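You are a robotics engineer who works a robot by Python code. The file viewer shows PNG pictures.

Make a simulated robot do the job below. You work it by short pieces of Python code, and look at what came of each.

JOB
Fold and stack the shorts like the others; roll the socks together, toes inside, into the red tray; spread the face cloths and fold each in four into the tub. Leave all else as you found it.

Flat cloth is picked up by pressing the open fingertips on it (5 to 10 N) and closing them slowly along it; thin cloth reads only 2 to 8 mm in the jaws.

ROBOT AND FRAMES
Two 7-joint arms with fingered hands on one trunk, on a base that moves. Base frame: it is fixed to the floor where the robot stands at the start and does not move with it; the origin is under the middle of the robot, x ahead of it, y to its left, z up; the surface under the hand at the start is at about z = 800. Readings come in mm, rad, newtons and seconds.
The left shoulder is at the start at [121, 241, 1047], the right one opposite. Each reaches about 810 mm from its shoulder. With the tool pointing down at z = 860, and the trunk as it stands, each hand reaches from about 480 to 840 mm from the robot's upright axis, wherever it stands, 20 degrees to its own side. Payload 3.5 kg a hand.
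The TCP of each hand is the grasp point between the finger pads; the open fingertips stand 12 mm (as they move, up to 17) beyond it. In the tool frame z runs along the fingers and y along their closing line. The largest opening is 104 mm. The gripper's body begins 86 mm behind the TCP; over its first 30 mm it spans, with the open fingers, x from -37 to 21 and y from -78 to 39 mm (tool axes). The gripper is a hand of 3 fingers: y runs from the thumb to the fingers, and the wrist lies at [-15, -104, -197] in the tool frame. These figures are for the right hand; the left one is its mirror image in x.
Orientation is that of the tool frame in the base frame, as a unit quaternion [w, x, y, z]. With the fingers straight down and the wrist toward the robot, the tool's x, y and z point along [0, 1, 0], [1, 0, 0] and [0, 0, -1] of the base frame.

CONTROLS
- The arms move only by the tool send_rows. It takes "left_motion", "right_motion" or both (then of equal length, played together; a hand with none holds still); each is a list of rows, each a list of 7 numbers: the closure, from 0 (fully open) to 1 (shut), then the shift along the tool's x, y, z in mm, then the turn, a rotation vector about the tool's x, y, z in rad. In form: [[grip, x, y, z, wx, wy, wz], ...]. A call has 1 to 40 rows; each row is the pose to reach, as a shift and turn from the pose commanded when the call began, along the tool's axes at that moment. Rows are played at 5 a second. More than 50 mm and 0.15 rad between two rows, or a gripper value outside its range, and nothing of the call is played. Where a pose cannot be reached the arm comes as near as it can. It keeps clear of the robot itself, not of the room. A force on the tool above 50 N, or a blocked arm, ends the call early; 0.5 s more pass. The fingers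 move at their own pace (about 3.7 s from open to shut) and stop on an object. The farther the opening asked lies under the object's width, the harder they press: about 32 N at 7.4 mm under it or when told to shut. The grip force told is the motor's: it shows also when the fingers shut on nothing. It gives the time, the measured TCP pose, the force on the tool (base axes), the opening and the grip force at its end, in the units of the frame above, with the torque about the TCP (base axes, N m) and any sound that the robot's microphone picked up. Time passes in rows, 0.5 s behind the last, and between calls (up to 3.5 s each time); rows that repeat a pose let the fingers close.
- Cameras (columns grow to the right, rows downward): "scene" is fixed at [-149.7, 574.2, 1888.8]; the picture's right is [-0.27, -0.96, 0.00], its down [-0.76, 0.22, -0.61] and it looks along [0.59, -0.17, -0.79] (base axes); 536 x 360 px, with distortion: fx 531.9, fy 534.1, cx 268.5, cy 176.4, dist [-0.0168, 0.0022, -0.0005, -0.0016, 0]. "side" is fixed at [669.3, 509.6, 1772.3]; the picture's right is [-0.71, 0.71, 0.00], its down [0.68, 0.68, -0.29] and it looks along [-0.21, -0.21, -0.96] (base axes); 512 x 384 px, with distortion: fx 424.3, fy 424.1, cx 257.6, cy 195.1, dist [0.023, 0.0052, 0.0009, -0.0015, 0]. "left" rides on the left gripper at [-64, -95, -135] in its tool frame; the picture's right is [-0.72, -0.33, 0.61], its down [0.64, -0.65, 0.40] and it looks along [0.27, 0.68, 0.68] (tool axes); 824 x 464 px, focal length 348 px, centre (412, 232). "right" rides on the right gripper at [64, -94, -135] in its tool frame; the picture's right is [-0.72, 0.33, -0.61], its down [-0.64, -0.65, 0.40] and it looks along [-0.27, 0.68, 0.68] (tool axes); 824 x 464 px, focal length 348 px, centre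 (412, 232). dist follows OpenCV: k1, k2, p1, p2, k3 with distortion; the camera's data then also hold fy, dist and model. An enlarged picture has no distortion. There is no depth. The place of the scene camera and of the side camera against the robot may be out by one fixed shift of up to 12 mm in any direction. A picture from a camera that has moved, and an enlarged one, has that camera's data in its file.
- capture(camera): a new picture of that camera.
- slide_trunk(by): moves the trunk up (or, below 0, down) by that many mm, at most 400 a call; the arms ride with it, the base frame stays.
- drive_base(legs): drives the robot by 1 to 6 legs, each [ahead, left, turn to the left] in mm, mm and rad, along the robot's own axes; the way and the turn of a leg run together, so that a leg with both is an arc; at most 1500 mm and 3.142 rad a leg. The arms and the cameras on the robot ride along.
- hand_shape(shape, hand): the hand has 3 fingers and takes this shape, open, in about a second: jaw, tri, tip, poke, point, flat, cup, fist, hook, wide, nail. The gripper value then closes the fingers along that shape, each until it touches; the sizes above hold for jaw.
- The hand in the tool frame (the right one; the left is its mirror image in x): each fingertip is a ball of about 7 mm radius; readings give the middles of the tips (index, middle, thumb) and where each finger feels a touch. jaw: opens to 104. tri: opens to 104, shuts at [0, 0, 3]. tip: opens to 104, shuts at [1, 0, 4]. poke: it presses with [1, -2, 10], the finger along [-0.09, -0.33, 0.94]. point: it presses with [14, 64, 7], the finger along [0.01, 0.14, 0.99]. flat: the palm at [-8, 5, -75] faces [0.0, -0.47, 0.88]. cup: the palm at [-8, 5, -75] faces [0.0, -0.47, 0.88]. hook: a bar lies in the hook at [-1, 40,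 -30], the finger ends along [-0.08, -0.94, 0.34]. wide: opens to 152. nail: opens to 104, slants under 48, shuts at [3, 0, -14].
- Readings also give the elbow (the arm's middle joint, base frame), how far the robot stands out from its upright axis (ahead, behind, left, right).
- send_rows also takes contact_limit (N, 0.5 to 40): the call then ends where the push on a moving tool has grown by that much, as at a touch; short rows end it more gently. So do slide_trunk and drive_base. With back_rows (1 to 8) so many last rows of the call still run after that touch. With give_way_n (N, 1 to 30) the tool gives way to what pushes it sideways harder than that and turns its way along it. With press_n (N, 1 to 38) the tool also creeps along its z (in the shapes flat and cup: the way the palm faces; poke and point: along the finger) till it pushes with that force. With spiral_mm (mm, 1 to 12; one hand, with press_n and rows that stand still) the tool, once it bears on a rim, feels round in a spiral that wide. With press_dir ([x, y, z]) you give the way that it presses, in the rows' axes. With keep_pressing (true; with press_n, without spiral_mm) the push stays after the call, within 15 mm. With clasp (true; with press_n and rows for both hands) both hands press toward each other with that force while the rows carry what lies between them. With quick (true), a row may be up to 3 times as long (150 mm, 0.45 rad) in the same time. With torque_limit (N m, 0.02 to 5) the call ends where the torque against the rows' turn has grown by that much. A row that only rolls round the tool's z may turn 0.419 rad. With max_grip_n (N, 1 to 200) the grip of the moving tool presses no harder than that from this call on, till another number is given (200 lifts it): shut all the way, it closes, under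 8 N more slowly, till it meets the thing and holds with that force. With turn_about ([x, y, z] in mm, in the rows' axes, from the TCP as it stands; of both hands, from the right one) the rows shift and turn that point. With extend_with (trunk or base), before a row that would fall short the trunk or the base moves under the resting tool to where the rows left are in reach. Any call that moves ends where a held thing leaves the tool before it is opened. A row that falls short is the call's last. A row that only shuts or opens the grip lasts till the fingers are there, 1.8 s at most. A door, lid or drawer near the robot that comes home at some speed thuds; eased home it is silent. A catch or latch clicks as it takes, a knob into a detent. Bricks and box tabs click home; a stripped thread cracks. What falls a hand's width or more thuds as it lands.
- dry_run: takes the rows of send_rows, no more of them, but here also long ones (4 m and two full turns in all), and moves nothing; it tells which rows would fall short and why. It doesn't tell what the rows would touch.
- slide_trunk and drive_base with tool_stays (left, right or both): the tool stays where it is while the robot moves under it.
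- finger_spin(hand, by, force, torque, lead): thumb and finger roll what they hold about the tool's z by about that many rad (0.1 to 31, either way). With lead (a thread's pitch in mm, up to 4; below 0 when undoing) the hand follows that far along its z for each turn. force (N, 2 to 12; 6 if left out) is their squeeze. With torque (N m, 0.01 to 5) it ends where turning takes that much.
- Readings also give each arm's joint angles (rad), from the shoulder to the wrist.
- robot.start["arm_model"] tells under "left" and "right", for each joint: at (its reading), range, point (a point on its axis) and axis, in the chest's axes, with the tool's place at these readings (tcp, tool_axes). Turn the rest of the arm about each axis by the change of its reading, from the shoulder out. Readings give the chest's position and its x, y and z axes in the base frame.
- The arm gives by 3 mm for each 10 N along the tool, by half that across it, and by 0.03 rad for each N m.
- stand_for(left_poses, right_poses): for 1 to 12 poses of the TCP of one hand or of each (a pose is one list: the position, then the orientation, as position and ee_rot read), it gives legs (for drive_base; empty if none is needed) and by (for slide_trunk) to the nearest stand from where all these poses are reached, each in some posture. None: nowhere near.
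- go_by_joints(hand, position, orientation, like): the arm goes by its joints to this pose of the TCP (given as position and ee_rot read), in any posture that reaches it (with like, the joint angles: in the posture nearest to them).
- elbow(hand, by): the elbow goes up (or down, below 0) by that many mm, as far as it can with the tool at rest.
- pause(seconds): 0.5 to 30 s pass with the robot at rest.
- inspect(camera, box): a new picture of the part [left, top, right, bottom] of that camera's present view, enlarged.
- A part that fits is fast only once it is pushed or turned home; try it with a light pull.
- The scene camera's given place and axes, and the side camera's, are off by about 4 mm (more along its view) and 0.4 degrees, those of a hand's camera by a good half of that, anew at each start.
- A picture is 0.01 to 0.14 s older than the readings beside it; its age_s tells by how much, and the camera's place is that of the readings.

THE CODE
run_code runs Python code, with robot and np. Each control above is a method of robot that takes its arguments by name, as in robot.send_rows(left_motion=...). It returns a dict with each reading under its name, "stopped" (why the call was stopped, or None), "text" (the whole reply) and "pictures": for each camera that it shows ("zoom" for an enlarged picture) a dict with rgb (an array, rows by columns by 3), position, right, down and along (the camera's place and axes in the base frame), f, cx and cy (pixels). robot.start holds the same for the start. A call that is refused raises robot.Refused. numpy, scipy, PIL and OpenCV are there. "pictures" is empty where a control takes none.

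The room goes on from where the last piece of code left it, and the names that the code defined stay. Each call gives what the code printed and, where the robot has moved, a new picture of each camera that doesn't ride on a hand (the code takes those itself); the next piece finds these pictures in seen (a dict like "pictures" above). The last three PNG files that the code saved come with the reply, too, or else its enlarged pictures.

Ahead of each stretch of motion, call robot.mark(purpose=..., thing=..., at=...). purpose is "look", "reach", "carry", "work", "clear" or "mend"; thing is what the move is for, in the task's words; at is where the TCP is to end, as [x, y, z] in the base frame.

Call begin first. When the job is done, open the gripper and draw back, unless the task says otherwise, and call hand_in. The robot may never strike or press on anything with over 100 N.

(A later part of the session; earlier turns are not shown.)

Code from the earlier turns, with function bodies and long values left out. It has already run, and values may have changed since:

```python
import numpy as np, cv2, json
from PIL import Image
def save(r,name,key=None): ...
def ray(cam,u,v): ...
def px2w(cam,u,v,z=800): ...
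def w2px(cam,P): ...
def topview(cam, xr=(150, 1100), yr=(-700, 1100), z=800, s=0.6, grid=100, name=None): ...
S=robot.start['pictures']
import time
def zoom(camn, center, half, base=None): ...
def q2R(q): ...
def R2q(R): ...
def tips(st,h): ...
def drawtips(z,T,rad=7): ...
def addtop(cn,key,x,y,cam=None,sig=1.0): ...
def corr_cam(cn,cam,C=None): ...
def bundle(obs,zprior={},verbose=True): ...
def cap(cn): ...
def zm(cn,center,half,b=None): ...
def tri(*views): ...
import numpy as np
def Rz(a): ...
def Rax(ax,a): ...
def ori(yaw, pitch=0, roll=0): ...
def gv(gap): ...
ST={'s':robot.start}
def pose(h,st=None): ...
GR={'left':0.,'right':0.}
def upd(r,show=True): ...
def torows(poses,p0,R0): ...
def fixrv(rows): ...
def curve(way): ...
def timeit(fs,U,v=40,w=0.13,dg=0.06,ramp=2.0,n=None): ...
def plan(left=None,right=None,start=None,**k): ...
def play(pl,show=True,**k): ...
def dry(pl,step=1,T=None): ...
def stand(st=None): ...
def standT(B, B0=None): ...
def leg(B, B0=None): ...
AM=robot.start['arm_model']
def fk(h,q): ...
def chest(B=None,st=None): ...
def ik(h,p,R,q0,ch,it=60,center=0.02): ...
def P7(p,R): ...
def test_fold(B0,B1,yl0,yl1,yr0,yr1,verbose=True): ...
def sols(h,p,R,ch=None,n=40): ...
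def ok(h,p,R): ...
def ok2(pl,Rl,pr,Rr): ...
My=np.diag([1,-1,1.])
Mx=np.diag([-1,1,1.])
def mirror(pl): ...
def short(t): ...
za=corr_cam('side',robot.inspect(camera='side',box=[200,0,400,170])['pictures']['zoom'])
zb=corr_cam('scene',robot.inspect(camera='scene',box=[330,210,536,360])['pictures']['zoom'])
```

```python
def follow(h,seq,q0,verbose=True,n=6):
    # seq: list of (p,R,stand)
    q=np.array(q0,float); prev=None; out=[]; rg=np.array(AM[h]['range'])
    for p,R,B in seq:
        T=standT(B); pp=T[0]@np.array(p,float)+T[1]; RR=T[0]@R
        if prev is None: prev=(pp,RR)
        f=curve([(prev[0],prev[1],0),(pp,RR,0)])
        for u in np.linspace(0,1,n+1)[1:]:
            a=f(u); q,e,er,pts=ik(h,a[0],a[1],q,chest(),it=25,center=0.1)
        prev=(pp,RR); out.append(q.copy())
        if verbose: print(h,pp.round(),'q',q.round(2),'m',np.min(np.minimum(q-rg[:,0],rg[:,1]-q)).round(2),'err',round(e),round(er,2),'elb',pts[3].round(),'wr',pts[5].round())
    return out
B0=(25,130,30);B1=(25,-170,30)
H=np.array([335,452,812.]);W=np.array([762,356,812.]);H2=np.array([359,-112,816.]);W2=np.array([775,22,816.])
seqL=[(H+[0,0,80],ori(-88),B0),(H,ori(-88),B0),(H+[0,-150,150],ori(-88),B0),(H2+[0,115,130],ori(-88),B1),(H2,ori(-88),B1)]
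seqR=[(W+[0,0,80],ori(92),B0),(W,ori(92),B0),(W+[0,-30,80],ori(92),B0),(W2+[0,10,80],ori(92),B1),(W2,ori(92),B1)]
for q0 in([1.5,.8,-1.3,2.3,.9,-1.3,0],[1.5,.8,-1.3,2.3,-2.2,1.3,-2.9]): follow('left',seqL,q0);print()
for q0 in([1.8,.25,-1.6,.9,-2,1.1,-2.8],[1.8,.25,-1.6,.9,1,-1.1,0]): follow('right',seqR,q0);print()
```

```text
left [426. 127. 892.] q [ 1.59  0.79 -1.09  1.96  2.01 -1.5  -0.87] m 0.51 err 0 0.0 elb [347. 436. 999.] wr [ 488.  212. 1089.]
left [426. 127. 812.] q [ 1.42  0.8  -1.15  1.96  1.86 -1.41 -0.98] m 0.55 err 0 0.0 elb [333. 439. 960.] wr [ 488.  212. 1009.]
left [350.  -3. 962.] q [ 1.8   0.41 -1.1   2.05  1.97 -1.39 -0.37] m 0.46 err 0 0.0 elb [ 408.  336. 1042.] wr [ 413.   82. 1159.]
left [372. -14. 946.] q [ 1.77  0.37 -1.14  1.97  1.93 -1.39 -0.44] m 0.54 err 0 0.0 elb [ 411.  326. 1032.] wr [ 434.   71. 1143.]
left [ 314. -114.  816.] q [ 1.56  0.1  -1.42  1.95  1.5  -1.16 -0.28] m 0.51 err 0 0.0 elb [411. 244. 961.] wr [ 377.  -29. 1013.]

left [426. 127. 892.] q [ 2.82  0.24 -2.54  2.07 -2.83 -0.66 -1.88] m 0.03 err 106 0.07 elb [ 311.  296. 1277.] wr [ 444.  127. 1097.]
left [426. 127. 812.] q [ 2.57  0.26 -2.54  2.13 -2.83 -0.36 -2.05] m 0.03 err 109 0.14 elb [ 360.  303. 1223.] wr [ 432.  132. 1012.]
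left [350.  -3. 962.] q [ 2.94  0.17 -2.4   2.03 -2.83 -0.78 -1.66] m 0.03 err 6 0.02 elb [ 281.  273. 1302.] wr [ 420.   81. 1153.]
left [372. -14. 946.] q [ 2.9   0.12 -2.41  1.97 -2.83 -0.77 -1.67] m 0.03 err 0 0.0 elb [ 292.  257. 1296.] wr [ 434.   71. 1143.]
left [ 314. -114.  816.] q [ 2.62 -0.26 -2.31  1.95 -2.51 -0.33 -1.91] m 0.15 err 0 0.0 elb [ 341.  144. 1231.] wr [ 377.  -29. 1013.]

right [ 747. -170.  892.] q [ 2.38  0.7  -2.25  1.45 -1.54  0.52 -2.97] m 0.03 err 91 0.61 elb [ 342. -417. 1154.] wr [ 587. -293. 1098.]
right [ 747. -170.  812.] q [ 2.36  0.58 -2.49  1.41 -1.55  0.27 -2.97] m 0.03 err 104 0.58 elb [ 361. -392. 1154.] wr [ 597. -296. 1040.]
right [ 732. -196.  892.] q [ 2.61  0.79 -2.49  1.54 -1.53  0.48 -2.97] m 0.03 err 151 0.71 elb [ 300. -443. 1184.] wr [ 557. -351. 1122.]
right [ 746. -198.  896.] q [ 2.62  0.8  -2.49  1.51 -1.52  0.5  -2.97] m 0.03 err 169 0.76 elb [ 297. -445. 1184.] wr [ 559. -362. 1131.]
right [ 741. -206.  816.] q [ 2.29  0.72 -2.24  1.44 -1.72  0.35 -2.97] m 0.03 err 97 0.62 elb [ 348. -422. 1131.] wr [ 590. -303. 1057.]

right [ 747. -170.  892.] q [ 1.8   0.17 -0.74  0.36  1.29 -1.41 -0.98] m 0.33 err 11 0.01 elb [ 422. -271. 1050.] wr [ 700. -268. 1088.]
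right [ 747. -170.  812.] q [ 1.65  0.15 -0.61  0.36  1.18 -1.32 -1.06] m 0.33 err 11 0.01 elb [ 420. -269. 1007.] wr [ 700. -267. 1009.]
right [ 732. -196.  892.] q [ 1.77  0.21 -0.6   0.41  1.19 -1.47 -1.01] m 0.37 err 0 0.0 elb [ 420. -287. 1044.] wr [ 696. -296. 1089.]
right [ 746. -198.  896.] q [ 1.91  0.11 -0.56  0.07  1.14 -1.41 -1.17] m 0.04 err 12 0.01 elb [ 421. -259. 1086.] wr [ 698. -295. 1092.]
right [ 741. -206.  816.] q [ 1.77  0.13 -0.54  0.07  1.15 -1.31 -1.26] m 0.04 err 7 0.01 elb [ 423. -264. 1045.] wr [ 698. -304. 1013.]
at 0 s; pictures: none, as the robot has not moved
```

```python
def drive(B,show=True,**k):
    d,th=leg(B)
    if abs(th)>1e-3:
        c,s=np.cos(-th/2),np.sin(-th/2); d=np.array([[c,-s],[s,c]])@d*(th/2)/np.sin(th/2)
    return upd(robot.drive_base(legs=[[float(d[0]),float(d[1]),float(th)]],**k),show)
def mark(purpose,thing,at): robot.mark(purpose=purpose,thing=thing,at=[float(round(a)) for a in at])
B0=(10,40,35);B1=(10,-150,35)
H=np.array([335,444,812.]);W=np.array([756,344,812.]);H2=np.array([356,-55,826.]);W2=np.array([767,80,826.])
RL=ori(-88); RR=ori(92,0,-20)
seqL=[(H+[0,0,80],RL,B0),(H,RL,B0),([340,280,940],RL,B0),([348,90,940],RL,B1),(H2,RL,B1)]
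seqR=[(W+[0,0,90],RR,B0),(W,RR,B0),([757,294,870],RR,B0),([765,104,870],RR,B1),(W2,RR,B1)]
qL=follow('left',seqL,[1.5,.8,-1.3,2.3,.9,-1.3,0]);qR=follow('right',seqR,[1.8,.25,-1.6,.9,1,-1.1,0])
T0=standT(B0);T1=standT(B1)
def tt(seq): 
    o=[]
    for p,R,B in seq:
        T=standT(B); o.append((T[0]@np.array(p,float)+T[1],T[0]@R,0))
    return o
l=tt(seqL)
print(short(dry(mirror({'left':[(np.array([430,-20,900.]),ori(-60),0)]+l[2:]}))))
```

```text
left [494. 147. 892.] q [ 1.65  0.68 -1.12  1.6   2.03 -1.66 -1.16] m 0.35 err 0 0.0 elb [ 369.  410. 1007.] wr [ 564.  226. 1089.]
left [494. 147. 812.] q [ 1.49  0.69 -1.15  1.6   1.91 -1.56 -1.26] m 0.44 err 0 0.0 elb [358. 411. 968.] wr [ 564.  226. 1009.]
left [404.  10. 940.] q [ 1.74  0.41 -1.13  1.85  1.99 -1.47 -0.66] m 0.53 err 0 0.0 elb [ 407.  338. 1027.] wr [ 474.   89. 1137.]
left [411.   5. 940.] q [ 1.75  0.39 -1.13  1.82  1.99 -1.48 -0.68] m 0.53 err 0 0.0 elb [ 409.  332. 1027.] wr [ 480.   85. 1137.]
left [ 334. -118.  826.] q [ 1.57  0.08 -1.38  1.84  1.61 -1.21 -0.46] m 0.48 err 0 0.0 elb [413. 235. 967.] wr [ 403.  -39. 1023.]
right [ 781. -177.  902.] q [ 1.73  0.28 -0.93  0.75  1.19 -1.16 -0.78] m 0.68 err 0 0.0 elb [ 417. -303. 1025.] wr [ 680. -235. 1092.]
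right [ 781. -177.  812.] q [ 1.55  0.27 -0.88  0.75  1.11 -1.03 -0.83] m 0.67 err 0 0.0 elb [ 409. -301.  975.] wr [ 680. -235. 1002.]
right [ 753. -218.  870.] q [ 1.57  0.47 -0.88  1.04  1.17 -1.18 -0.72] m 0.83 err 0 0.0 elb [ 394. -357.  986.] wr [ 652. -277. 1060.]
right [ 760. -223.  870.] q [ 1.59  0.45 -0.89  0.98  1.19 -1.17 -0.76] m 0.84 err 0 0.0 elb [ 397. -353.  991.] wr [ 658. -281. 1060.]
right [ 748. -243.  826.] q [ 1.48  0.53 -0.87  1.06  1.19 -1.11 -0.78] m 0.9 err 0 0.0 elb [ 380. -373.  964.] wr [ 646. -302. 1016.]
right hand would fall short: row 2, 3, 4 (row 2: joint 7 at its end (1 is at the shoulder); short by 35.0 mm and 0.698 rad; another posture of the arm reaches the last pose; with extend_with the robot looks for a place from which
at 0 s; pictures: scene, side
```

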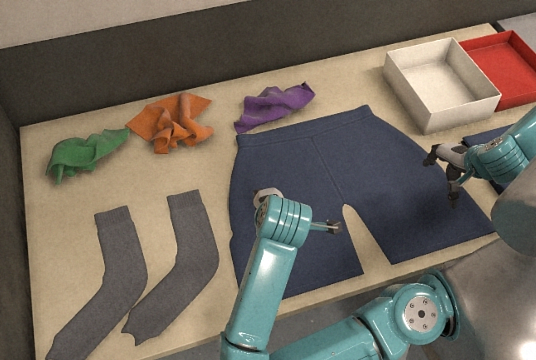

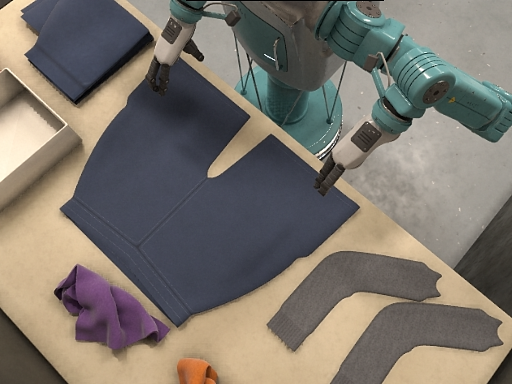

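```python
def gbj(h,p,R,like=None):
    k={} if like is None else {'like':[float(a) for a in like]}
    return upd(robot.go_by_joints(hand=h,position=[float(a) for a in p],orientation=R2q(R),**k))
t0=time.time()
mark('reach','shorts (waist corner)',W+[0,0,90])
r=drive(B0)
print(r['text'])
r=gbj('right',W+[0,0,90],RR,qR[0])
mark('reach','shorts (hem corner)',H+[0,0,80])
r=gbj('left',H+[0,0,80],RL,qL[0])
print(time.time()-t0, r['chest position'], r['chest axes'])
L1=cap('left');R1=cap('right')
Image.fromarray(L1['rgb']).save('a.png');Image.fromarray(R1['rgb']).save('b.png')
```

```text
t 2.1 stopped: None base [15.9, 34.0, 0.592]
  left [71.6, 572.2, 1025.1] F [0.5, 0.4, -0.4] gap 103.7 gf 0.0 q [-0.84, 1.31, 2.0, 2.33, 1.78, -1.71, 0.52]
  right [348.1, 273.6, 953.4] F [-0.2, 0.2, 0.6] gap 103.5 gf 0.0 q [2.32, 0.19, -1.53, 2.19, -1.71, 1.68, -1.15]
time: 2.1
left_position: [71.6, 572.2, 1025.1]
left_ee_rot: [0.0, 0.469, 0.883, 0.0]
left_ft_force: [0.5, 0.4, -0.4]
left_moment: [-0.06, 0.01, 0.0]
left_finger_gap: 103.7
left_grip_force: 0.0
left_shape: jaw
left_fingertips: [[-7.1, 58.0, 2.6], [10.9, 59.2, 3.8], [0.5, -59.0, 2.1]]
left_joint angles: [-0.836, 1.307, 2.002, 2.325, 1.775, -1.71, 0.515]
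left_elbow: [-231.0, 520.0, 1034.0]
right_position: [348.1, 273.6, 953.4]
right_ee_rot: [0.0, 0.469, 0.883, -0.001]
right_ft_force: [-0.2, 0.2, 0.6]
right_moment: [-0.06, 0.03, -0.01]
right_finger_gap: 103.5
right_grip_force: 0.0
right_shape: jaw
right_fingertips: [[5.8, 58.1, 3.0], [-11.2, 59.5, 3.9], [-0.5, -59.3, 2.7]]
right_joint angles: [2.316, 0.19, -1.529, 2.192, -1.714, 1.681, -1.154]
right_elbow: [489.0, 31.0, 1182.0]
trunk travel left (down, up): [-147.0, 608.0]
robot x, y, heading: [15.9, 34.0, 0.592]
stands out: [490.0, 240.0, 600.0, 330.0]
chest position: [98.9, 92.9, 1052.5]
chest axes: [[0.7951, 0.537, -0.282], [-0.5596, 0.8287, 0.0003], [0.2339, 0.1576, 0.9594]]
t 7.1 stopped: None base [15.9, 34.1, 0.594]
  left [71.2, 572.5, 1025.0] F [-0.1, -0.1, 0.1] gap 103.7 gf 0.2 q [-0.84, 1.31, 2.0, 2.33, 1.77, -1.71, 0.52]
  right [755.5, 344.7, 901.7] F [0.1, 0.4, -0.4] gap 103.7 gf 0.0 q [1.74, 0.22, -0.91, 0.66, 1.18, -1.15, -0.82]
t 12.2 stopped: None base [15.9, 34.1, 0.594]
  left [335.1, 444.1, 891.3] F [-0.1, 0.3, -0.3] gap 103.7 gf 0.1 q [1.6, 0.7, -1.05, 1.61, 2.0, -1.7, -1.14]
  right [756.0, 344.7, 901.5] F [0.0, 0.9, -0.8] gap 103.7 gf 0.0 q [1.74, 0.22, -0.9, 0.66, 1.17, -1.15, -0.82]
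11.108227491378784 [98.8, 93.2, 1052.8] [[0.7949, 0.5372, -0.2819], [-0.5599, 0.8285, 0.0], [0.2336, 0.1578, 0.9594]]
at 12 s; pictures: scene, side, a.png, b.png
```

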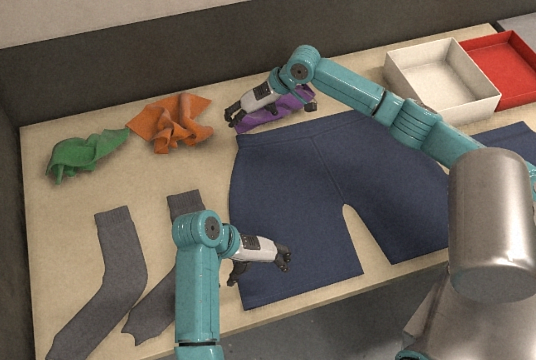

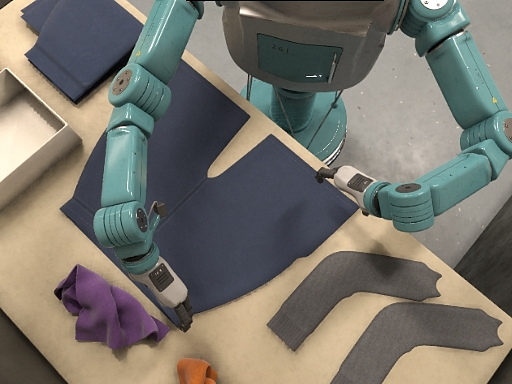

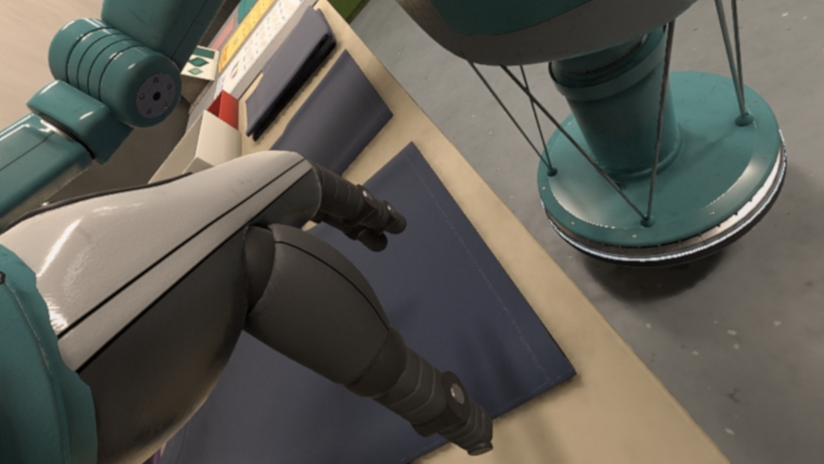

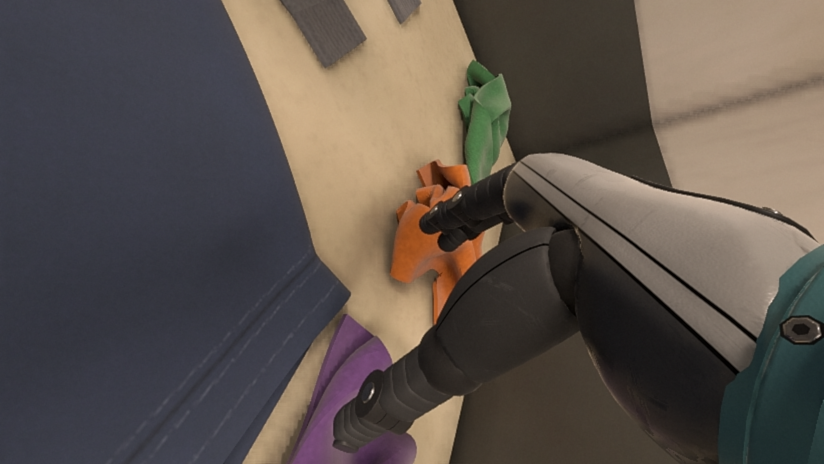

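```python
a=topview(L1,xr=(270,420),yr=(370,520),z=804,s=3.5,grid=20)
b=topview(R1,xr=(680,830),yr=(290,440),z=806,s=3.5,grid=20)
Image.fromarray(np.hstack([a,b])).save('a.png')
z=zm('scene',[520,-320,820],70); Image.fromarray(cv2.resize((255*(z['rgb']/255.)**0.7).astype(np.uint8),None,fx=2,fy=2,interpolation=cv2.INTER_CUBIC)).save('b.png')
zl=corr_cam('left',robot.inspect(camera='left',box=[190,0,430,135])['pictures']['zoom'])
Image.fromarray((255*(zl['rgb']/255.)**0.6).astype(np.uint8)).save('c.png')
```

```text
at 12 s; pictures: a.png, b.png, c.png
```

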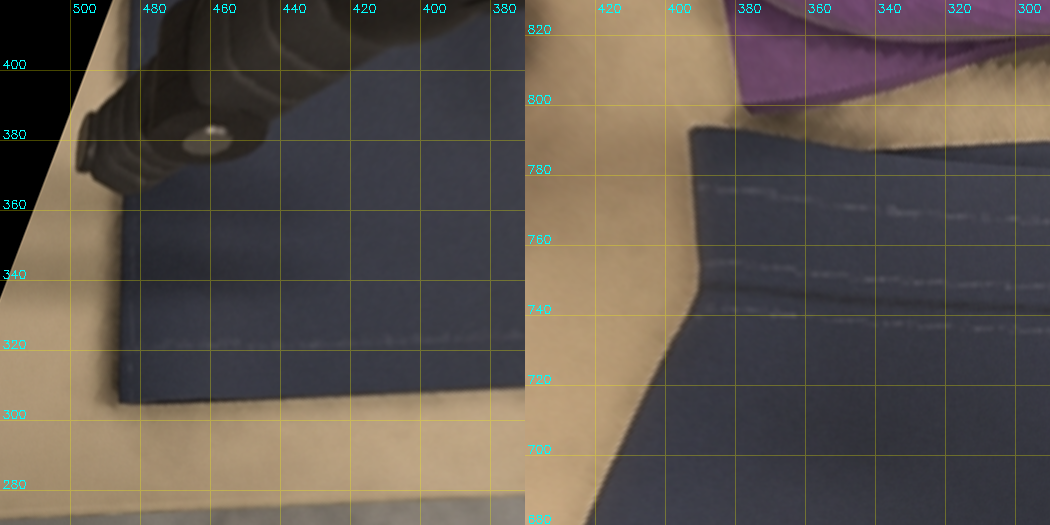

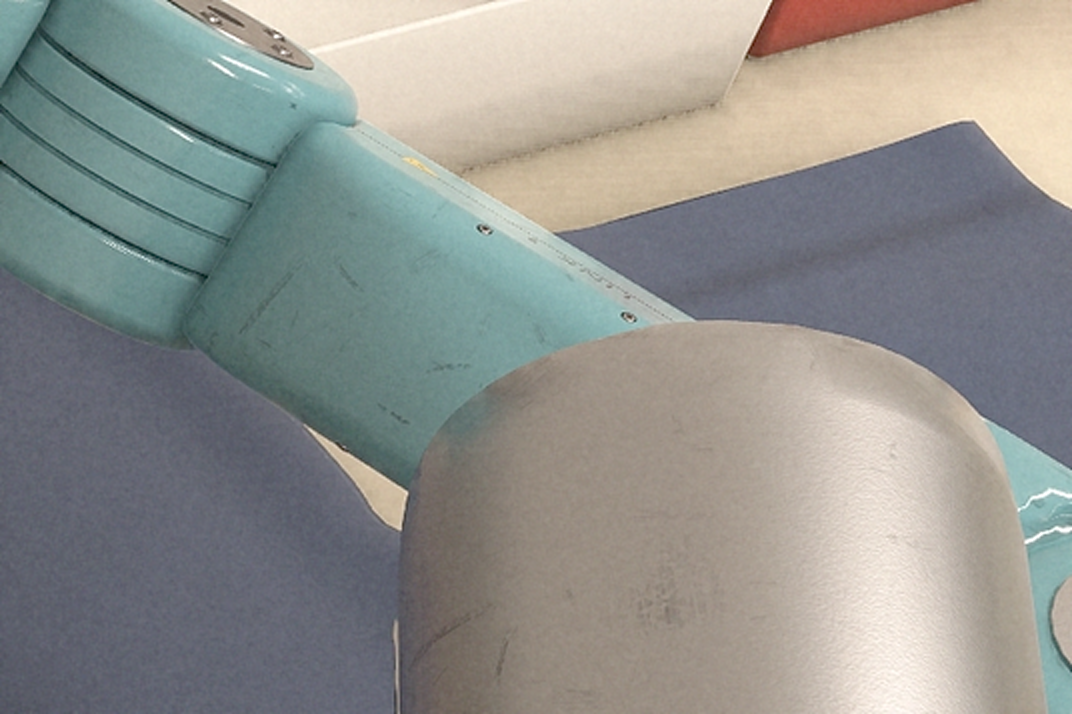

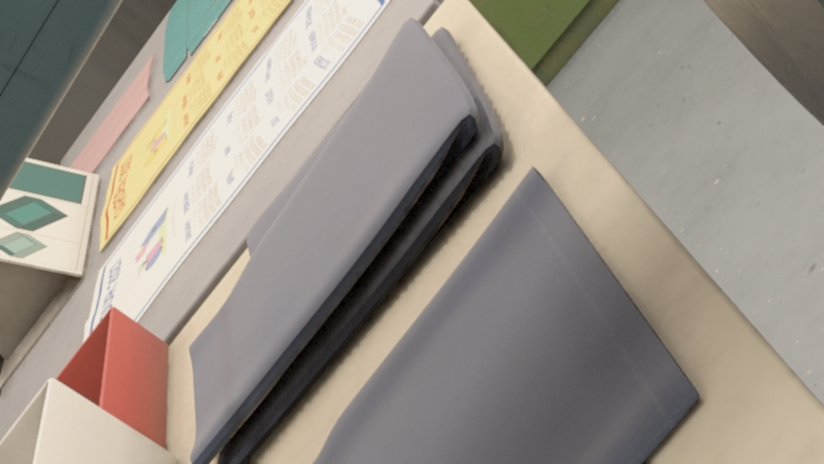

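```python
mark('reach','shorts (hem and waist corners)',[335,443,818])
RR=ori(92,-1,-20)
r=play(plan(left=[([335,443,827],RL,gv(60))],right=[([756,345,827],RR,gv(60))],v=25))
print(r['left_fingertips'],r['right_fingertips'])
def still(n,hands=('left','right'),g=None):
    return {h+'_motion':[[GR[h] if g is None else g,0,0,0,0,0,0]]*n for h in hands}
r=upd(robot.send_rows(**still(6),press_n=7))
print(r['text'])
print(tips(r,'left').round(1),tips(r,'right').round(1))
L1=cap('left');R1=cap('right')
Image.fromarray(L1['rgb']).save('a.png');Image.fromarray(R1['rgb']).save('b.png')
```

```text
t 14.7 stopped: None base [15.9, 34.1, 0.594]
  left [334.9, 443.4, 828.2] F [-0.2, 0.1, 0.2] gap 59.8 gf 0.1 q [1.49, 0.71, -1.11, 1.62, 1.92, -1.6, -1.23]
  right [755.4, 344.2, 827.7] F [0.1, 0.9, 0.0] gap 59.8 gf 0.1 q [1.62, 0.21, -0.91, 0.65, 1.13, -1.04, -0.86]
   > left joints allow a turn about the tool's z of: [2.094, -3.665]
   > right joints allow a turn about the tool's z of: [1.92, 0.0]
[[-5.7, 36.7, 3.9], [11.9, 38.4, 3.4], [-0.3, -37.7, 3.6]] [[6.1, 36.8, 3.8], [-10.5, 37.2, 3.5], [-0.8, -37.1, 2.7]]
t 16.5 stopped: None base [15.9, 34.1, 0.594]
  left [334.5, 443.0, 813.4] F [-0.3, -0.2, 4.4] gap 60.7 gf 0.1 q [1.46, 0.71, -1.12, 1.61, 1.91, -1.58, -1.26]
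  right [760.7, 345.1, 814.7] F [-1.1, 0.8, 4.1] gap 59.8 gf 0.1 q [1.62, 0.17, -0.89, 0.54, 1.15, -1.01, -0.94]
   > left joints allow a turn about the tool's z of: [2.094, -3.665]
   > right joints allow a turn about the tool's z of: [1.92, 0.0]
time: 16.5
left_position: [334.5, 443.0, 813.4]
left_ee_rot: [0.003, 1.0, 0.018, 0.001]
left_ft_force: [-0.3, -0.2, 4.4]
left_mean force: [0.2, -0.04, 1.43]
left_moment: [-0.14, -0.05, 0.03]
left_finger_gap: 60.7
left_grip_force: 0.1
left_shape: jaw
left_fingertips: [[-5.7, 36.7, 3.9], [10.8, 36.7, 3.6], [0.2, -37.8, 2.9]]
left_joint angles: [1.459, 0.714, -1.115, 1.614, 1.906, -1.576, -1.26]
left_elbow: [71.0, 580.0, 964.0]
right_position: [760.7, 345.1, 814.7]
right_ee_rot: [0.173, -0.019, 0.985, -0.005]
right_ft_force: [-1.1, 0.8, 4.1]
right_mean force: [-0.61, 0.53, 1.31]
right_moment: [0.08, 0.04, 0.02]
right_finger_gap: 59.8
right_grip_force: 0.1
right_shape: jaw
right_fingertips: [[6.1, 36.8, 3.8], [-10.5, 37.2, 3.5], [-0.8, -37.1, 2.7]]
right_joint angles: [1.623, 0.166, -0.89, 0.536, 1.152, -1.009, -0.941]
right_elbow: [511.0, 48.0, 996.0]
left joints allow a turn about the tool's z of: [2.094, -3.665]
right joints allow a turn about the tool's z of: [1.92, 0.0]
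trunk travel left (down, up): [-147.0, 608.0]
robot x, y, heading: [15.9, 34.1, 0.594]
stands out: [840.0, 240.0, 490.0, 340.0]
chest position: [97.9, 92.7, 1053.3]
chest axes: [[0.7953, 0.5375, -0.2805], [-0.5599, 0.8285, 0.0], [0.2324, 0.1571, 0.9598]]
[[330.1 406.1 809.7]
 [346.6 406.7 810. ]
 [333.3 480.8 810.3]] [[755.  381.6 808.4]
 [770.4 382.7 814.4]
 [763.7 308.1 813. ]]
at 16 s; pictures: scene, side, a.png, b.png
```

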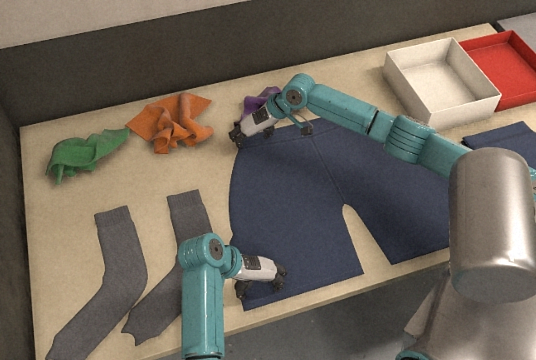

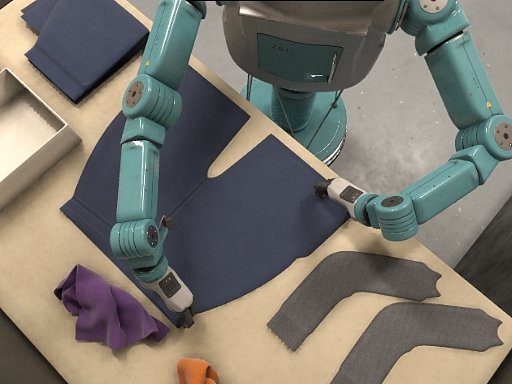

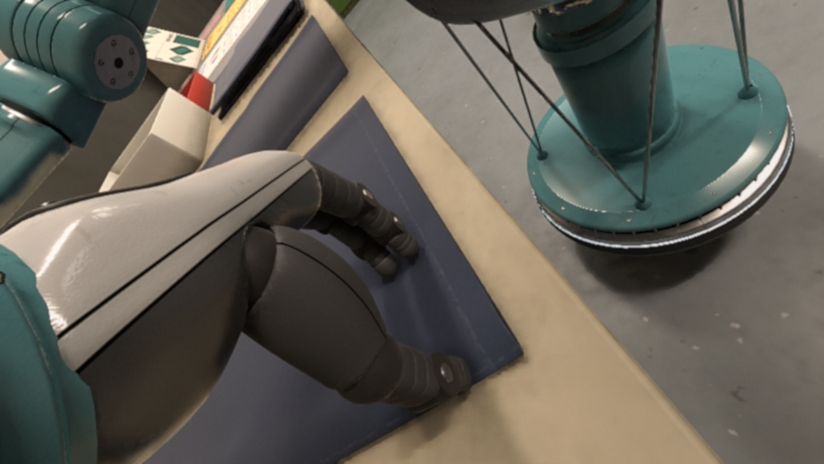

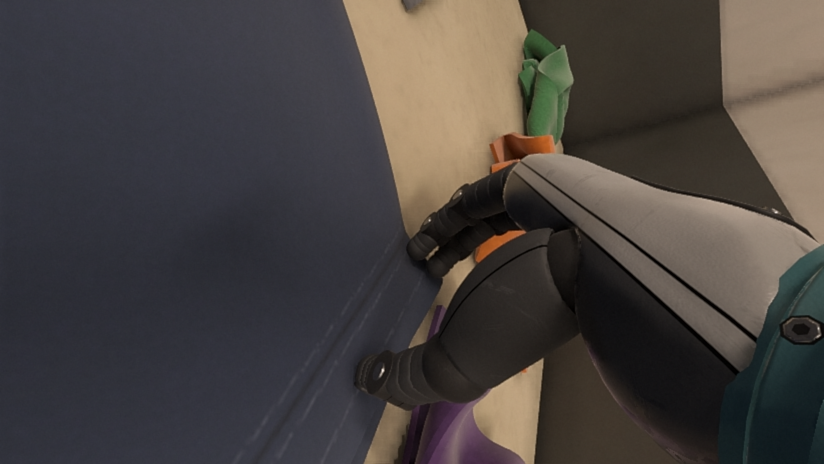

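```python
def pinchrows(h,gap0,hold,n=14,pre=1,post=3,Rn=None,sink=0.):
    # hold: +1 fingers stay, -1 thumb stays, 0 both move
    p,R=pose(h); Rn=R if Rn is None else Rn
    ydir=Rn[:,1].copy(); ydir[2]=0; ydir/=np.linalg.norm(ydir); out=[]
    for i in range(pre): out.append((p,Rn,gv(gap0)))
    for i in range(1,n+1):
        f=i/n; fs=max(0,(i-0.5)/n)
        out.append((p+ydir*hold*gap0/2*fs-[0,0,sink*f],Rn,gv(gap0*(1-f))))
    for i in range(post): out.append((p+ydir*hold*gap0/2-[0,0,sink],Rn,1.0))
    return out
RR=ori(92,2.5,-20)
mark('reach','shorts (pinch the side seam)',[335,413,812])
r=play({'left':pinchrows('left',60,1,pre=2),'right':pinchrows('right',60,-1,pre=2,Rn=RR)},press_n=7)
print(r['text'])
print(tips(r,'left').round(1),tips(r,'right').round(1))
L1=cap('left');R1=cap('right')
Image.fromarray(L1['rgb']).save('a.png');Image.fromarray(R1['rgb']).save('b.png')
```

```text
t 20.8 stopped: None base [15.9, 34.1, 0.594]
  left [335.1, 413.3, 813.1] F [-0.4, 1.3, 7.3] gap 5.3 gf 32.7 q [1.45, 0.69, -1.12, 1.69, 1.88, -1.54, -1.17]
  right [763.0, 316.3, 813.7] F [-0.4, 2.2, 6.7] gap 7.6 gf 32.1 q [1.51, 0.33, -0.85, 0.83, 1.16, -1.02, -0.85]
   > left joints allow a turn about the tool's z of: [2.269, -3.491]
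   > right joints allow a turn about the tool's z of: [2.094, -0.175]
time: 20.8
left_position: [335.1, 413.3, 813.1]
left_ee_rot: [0.002, 1.0, 0.018, 0.001]
left_ft_force: [-0.4, 1.3, 7.3]
left_mean force: [-0.18, 1.55, 7.53]
left_moment: [-0.16, 0.1, -0.06]
left_finger_gap: 5.3
left_grip_force: 32.7
left_shape: jaw
left_fingertips: [[-6.3, 10.5, 3.6], [11.3, 6.9, 2.3], [-1.5, -5.2, 1.4]]
left_joint angles: [1.447, 0.688, -1.121, 1.691, 1.881, -1.536, -1.171]
left_elbow: [78.0, 576.0, 960.0]
right_position: [763.0, 316.3, 813.7]
right_ee_rot: [0.173, -0.012, 0.984, 0.027]
right_ft_force: [-0.4, 2.2, 6.7]
right_mean force: [-2.0, 2.0, 6.48]
right_moment: [0.08, 0.05, -0.06]
right_finger_gap: 7.6
right_grip_force: 32.1
right_shape: jaw
right_fingertips: [[6.0, 11.7, 4.1], [-11.6, 11.5, 2.7], [1.4, -5.2, -0.1]]
right_joint angles: [1.51, 0.333, -0.853, 0.829, 1.155, -1.016, -0.853]
right_elbow: [526.0, -3.0, 966.0]
left joints allow a turn about the tool's z of: [2.269, -3.491]
right joints allow a turn about the tool's z of: [2.094, -0.175]
trunk travel left (down, up): [-147.0, 608.0]
robot x, y, heading: [15.9, 34.1, 0.594]
stands out: [810.0, 240.0, 490.0, 390.0]
chest position: [97.5, 92.7, 1053.3]
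chest axes: [[0.7954, 0.5374, -0.2802], [-0.5599, 0.8285, -0.0002], [0.232, 0.1571, 0.9599]]
[[329.2 402.6 809.5]
 [346.6 406.8 810.8]
 [333.4 418.4 811.7]] [[758.4 328.1 808.4]
 [774.4 328.1 815.7]
 [761.8 311.1 813.1]]
at 21 s; pictures: scene, side, a.png, b.png
```

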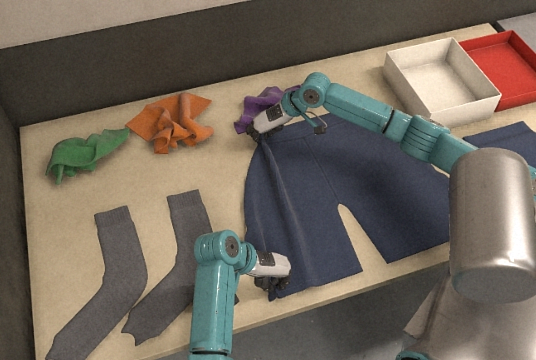

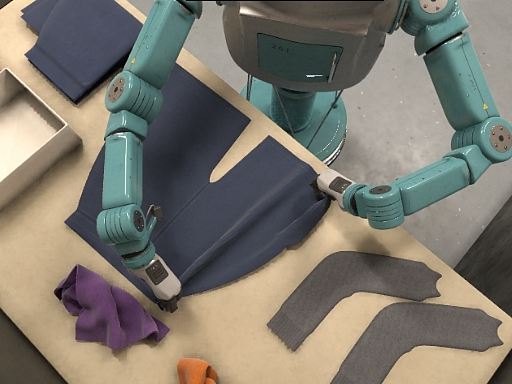

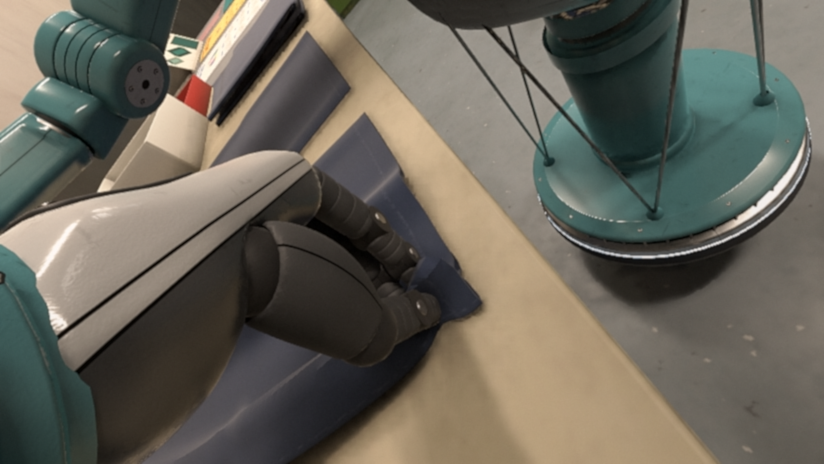

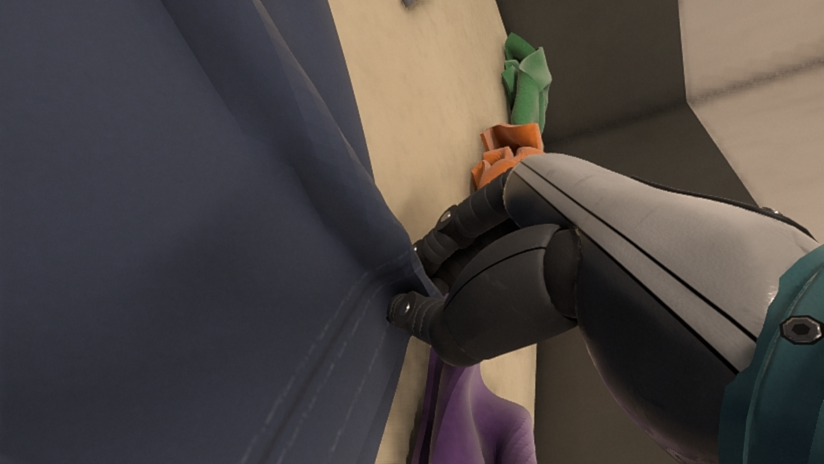

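```python
def fixed(box=None):
    return cap('scene'),cap('side')
def bright(im,g=0.7): return (255*(im/255.)**g).astype(np.uint8)
def topz(cn,xr,yr,z=803,s=1.5,grid=50,b=None,g=0.75):
    # top view from an enlarged picture that covers the area
    b=b or (corr_cam(cn,S[cn]) if cn in('scene','side') else cap(cn))
    uv=w2px(b,[[x,y,z] for x in xr for y in yr]); H,W=b['rgb'].shape[:2]
    l,t=np.maximum(uv.min(0)-3,0); r_,bt=np.minimum(uv.max(0)+3,[W,H])
    c=corr_cam(cn,robot.inspect(camera=cn,box=[int(l),int(t),int(r_),int(bt)])['pictures']['zoom'])
    c['rgb']=bright(c['rgb'],g)
    return topview(c,xr=xr,yr=yr,z=z,s=s,grid=grid)
def sv(im,n): Image.fromarray(im).save(n)
sv(topz('side',(270,850),(-200,520)),'a.png'); sv(topz('scene',(270,850),(-200,520)),'b.png')
zr=corr_cam('right',robot.inspect(camera='right',box=[300,180,540,360])['pictures']['zoom']); sv(bright(zr['rgb'],0.55),'c.png')
```

```text
at 21 s; pictures: a.png, b.png, c.png
```

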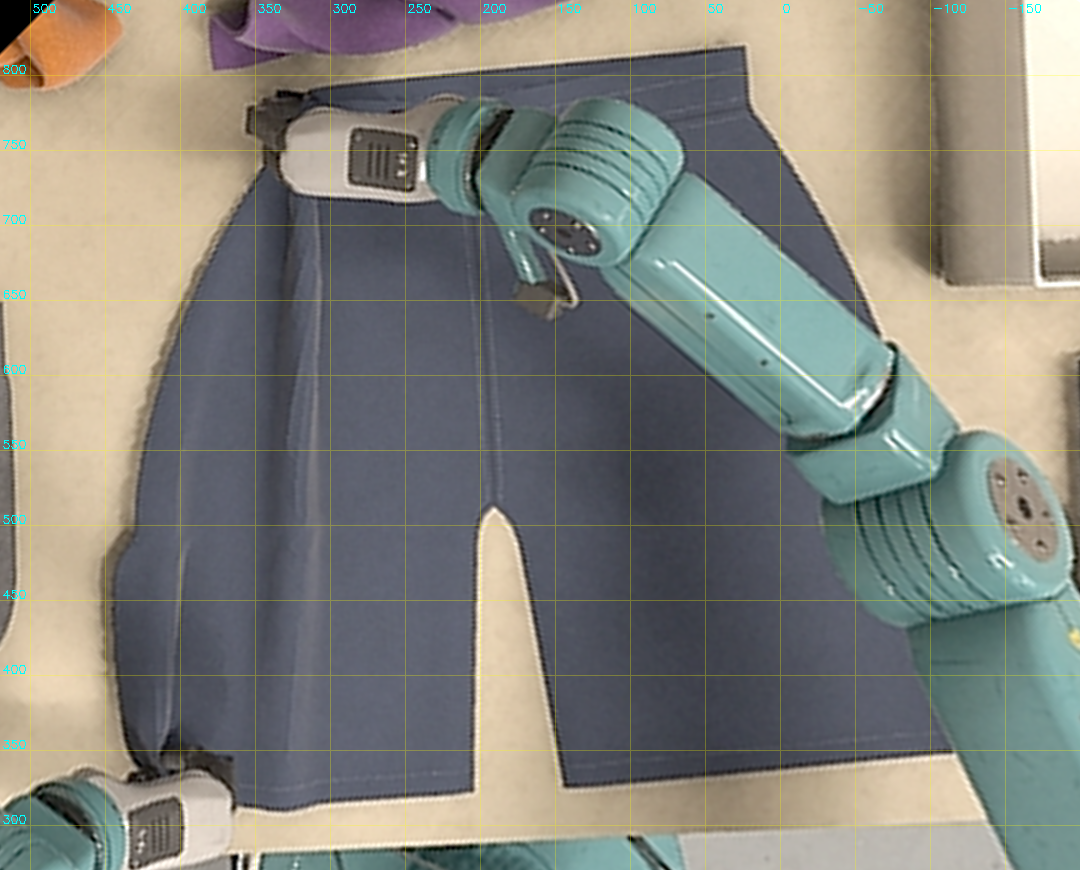

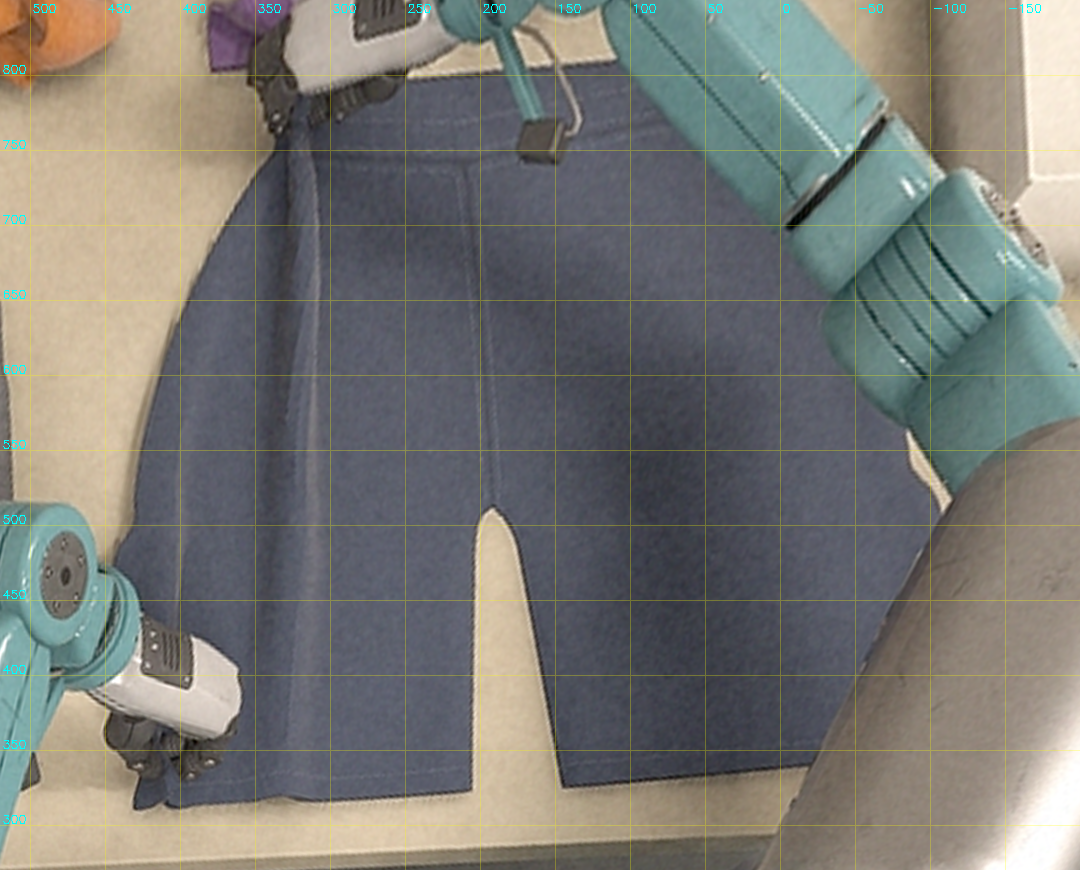

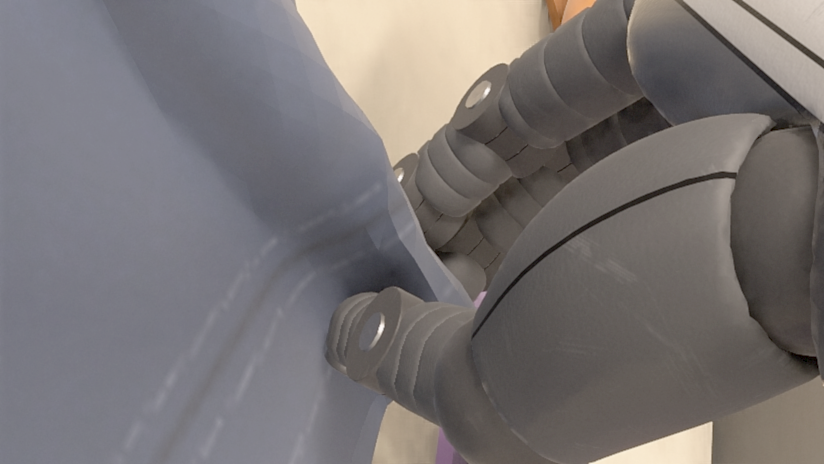

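```python
def views(name='v',scale=1):
    L=cap('left');R=cap('right')
    sv(np.vstack([bright(L['rgb']),bright(R['rgb'])]),name+'.png'); return L,R
pl=plan(left=[([338,385,865],ori(-88,-5),1),([350,285,945],ori(-86,-15),1)],
        right=[([764,309,840],ori(92,8,-20),1),([767,292,872],ori(94,22,-20),1)],v=22)
print(len(pl['left']),short(dry(pl)))
mark('work','shorts (fold left half over right)',[378,-55,835])
r=play(pl)
L1,R1=views('a')
sv(bright(zm('side',[550,300,850],130)['rgb']),'b.png')
```

```text
11 every row is in reach
t 23.4 stopped: None base [15.9, 34.1, 0.594]
  left [350.7, 283.9, 941.2] F [0.0, 0.2, -0.9] gap 4.4 gf 31.7 q [1.83, 0.31, -1.16, 1.83, 1.86, -1.64, -0.52]
  right [767.8, 291.1, 866.1] F [-0.8, 0.8, -2.1] gap 5.1 gf 31.7 q [1.36, 0.52, -0.65, 1.1, 1.37, -0.94, -0.94]
   > left joints allow a turn about the tool's z of: [2.443, -3.665]
   > right joints allow a turn about the tool's z of: [2.793, -0.524]
at 24 s; pictures: scene, side, a.png, b.png
```

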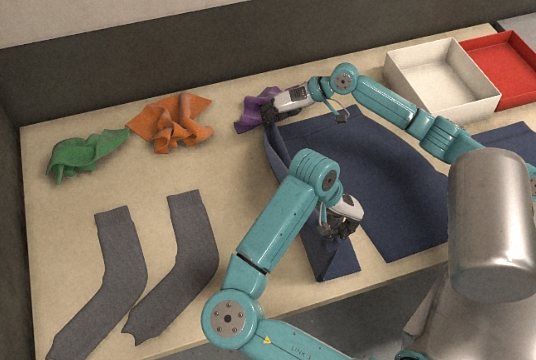

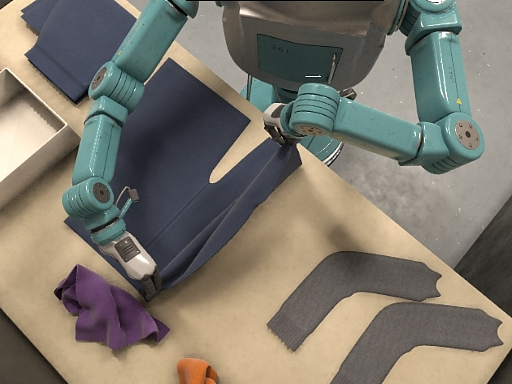

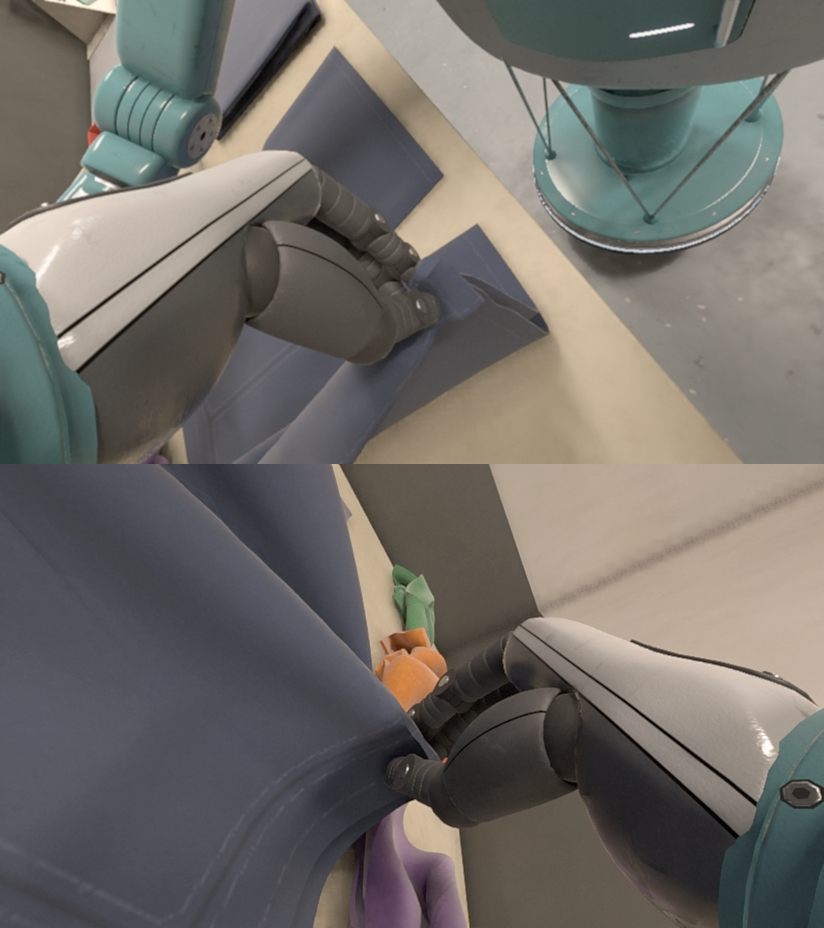

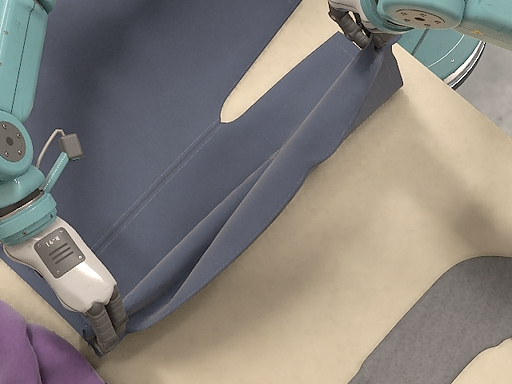

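```python
B=stand(); B1=np.array([B[0]+8,B[1]-175,B[2]]); T1=standT(B1)
sh=np.array([8,-175,0])
st={h:(pose(h)[0]+sh,pose(h)[1],1) for h in('left','right')}
for pl_,rl in[(-15,0),(-25,0),(-35,0),(-25,-15),(-35,-20),(-45,-25)]:
    pl=plan(start=st,left=[([372,0,905],ori(-85,(pl_-15)/2,rl/2),1),([378,-62,850],ori(-85,pl_,rl),1)],
        right=[([779,114,858],ori(95,40,-20),1),([781,112,845],ori(95,55,-20),1)],v=22)
    print(pl_,rl,short(dry(pl,T=T1)))
print(ori(-85,-25,-15)@[15,-104,-197])
```

```text
-15 0 every row is in reach
-25 0 every row is in reach
-35 0 every row is in reach
-25 -15 every row is in reach
-35 -20 left hand would fall short: row 12 (row 12: joint 2 at its end (1 is at the shoulder); short by 5.0 mm and 0.017 rad; no clear posture reaches the last pose from here; it does with the base -71.0 mm ahead and -71.0 to the left; it
-45 -25 left hand would fall short: row 10, 11, 12 (row 10: joint 2 at its end (1 is at the shoulder); short by 12.0 mm and 0.052 rad; no clear posture reaches the last pose from here; it does with the base -71.0 mm ahead and -71.0 to the
[ 63.87810243  21.12554215 212.8926948 ]
at 24 s; pictures: scene, side
```

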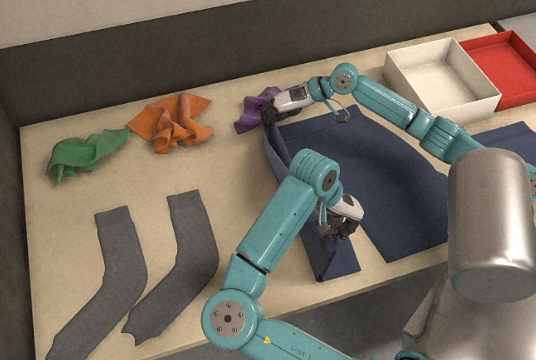

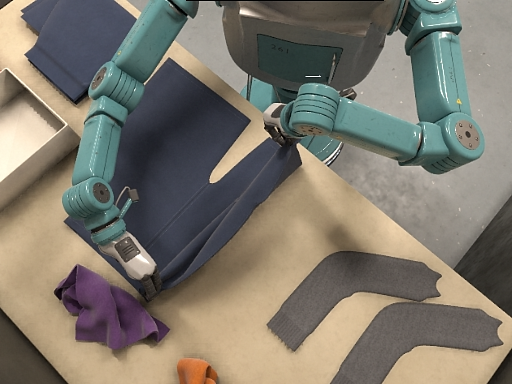

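```python
OBST={'table':([285,-570,700],[1050,950,800]),'tub':([655,-326,800],[925,-96,892]),'tray':([680,-560,800],[955,-335,850]),
      'stack':([338,-520,800],[618,-195,850]),'backwall':([1040,-2000,0],[1200,2000,2500]),'leftwall':([-2000,935,0],[2000,1200,2500])}
def boxd(p,b):
    lo,hi=np.array(b[0]),np.array(b[1]); d=np.maximum(lo-p,p-hi)
    return np.linalg.norm(np.maximum(d,0))+min(d.max(),0)
def parts(h,p,R):
    s=1 if h=='right' else -1
    return {k:(p+R@np.array([s*a[0],a[1],a[2]]),r) for k,a,r in[('wrist',(-15,-104,-197),58),('flange',(-15,-71,-153),45),('palm',(-8,-15,-95),38),('cam',(64,-94,-135),28)]}
def check(pl,B=None,q0=None,verbose=True):
    ch=chest(B); res={}
    for h,ps in pl.items():
        q=np.array(q0[h] if q0 else ST['s'][h+'_joint angles']); worst=(1e9,); rg=np.array(AM[h]['range']); mm=(9,); me=0
        for i,(p,R,g) in enumerate(ps):
            q,e,er,pts=ik(h,p,R,q,ch,it=14,center=0.0); me=max(me,e)
            m=np.minimum(q-rg[:,0],rg[:,1]-q); mm=min(mm,(round(m.min(),2),int(m.argmin()+1),i))
            P=parts(h,p,R); P['elbow']=(pts[3],62); P['fore']=((pts[3]+pts[5])/2,48); P['fore2']=((pts[3]+3*pts[5])/4,48)
            for k,(c,r) in P.items():
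                for o,b in OBST.items(): worst=min(worst,(round(boxd(c,b)-r),k,o,i))
        res[h]=q
        if verbose: print(h,'clearance',worst,'joint margin',mm,'ikerr',round(me),'q_end',q.round(2))
    return res
pl=plan(start=st,left=[([372,0,905],ori(-85,-25),1),([378,-62,850],ori(-85,-33),1)],
        right=[([779,114,862],ori(95,25,-20),1),([781,112,852],ori(95,28,-20),1)],v=22)
check(pl,B1); print(ST['s']['right_elbow'])
r=drive(B1)
L1,R1=views('a')
sv(bright(zm('side',[550,150,850],130)['rgb']),'b.png')
```

```text
left clearance (91, 'palm', 'stack', 11) joint margin (np.float64(0.06), 2, 11) ikerr 0 q_end [ 1.88 -0.34 -1.5   1.53  1.61 -1.56 -0.21]
right clearance (6, 'elbow', 'stack', 11) joint margin (np.float64(0.92), 2, 0) ikerr 0 q_end [ 1.28  0.51 -0.55  1.06  1.51 -0.88 -1.12]
[531.0, -67.0, 938.0]
t 25.4 stopped: None base [24.2, -140.5, 0.591]
  left [360.6, 107.0, 941.0] F [0.4, 0.1, -0.7] gap 4.4 gf 31.8 q [1.83, 0.31, -1.16, 1.83, 1.85, -1.64, -0.52]
  right [778.0, 113.3, 865.8] F [-0.6, 0.5, -1.5] gap 5.1 gf 32.1 q [1.36, 0.52, -0.65, 1.1, 1.37, -0.94, -0.94]
at 26 s; pictures: scene, side, a.png, b.png
```

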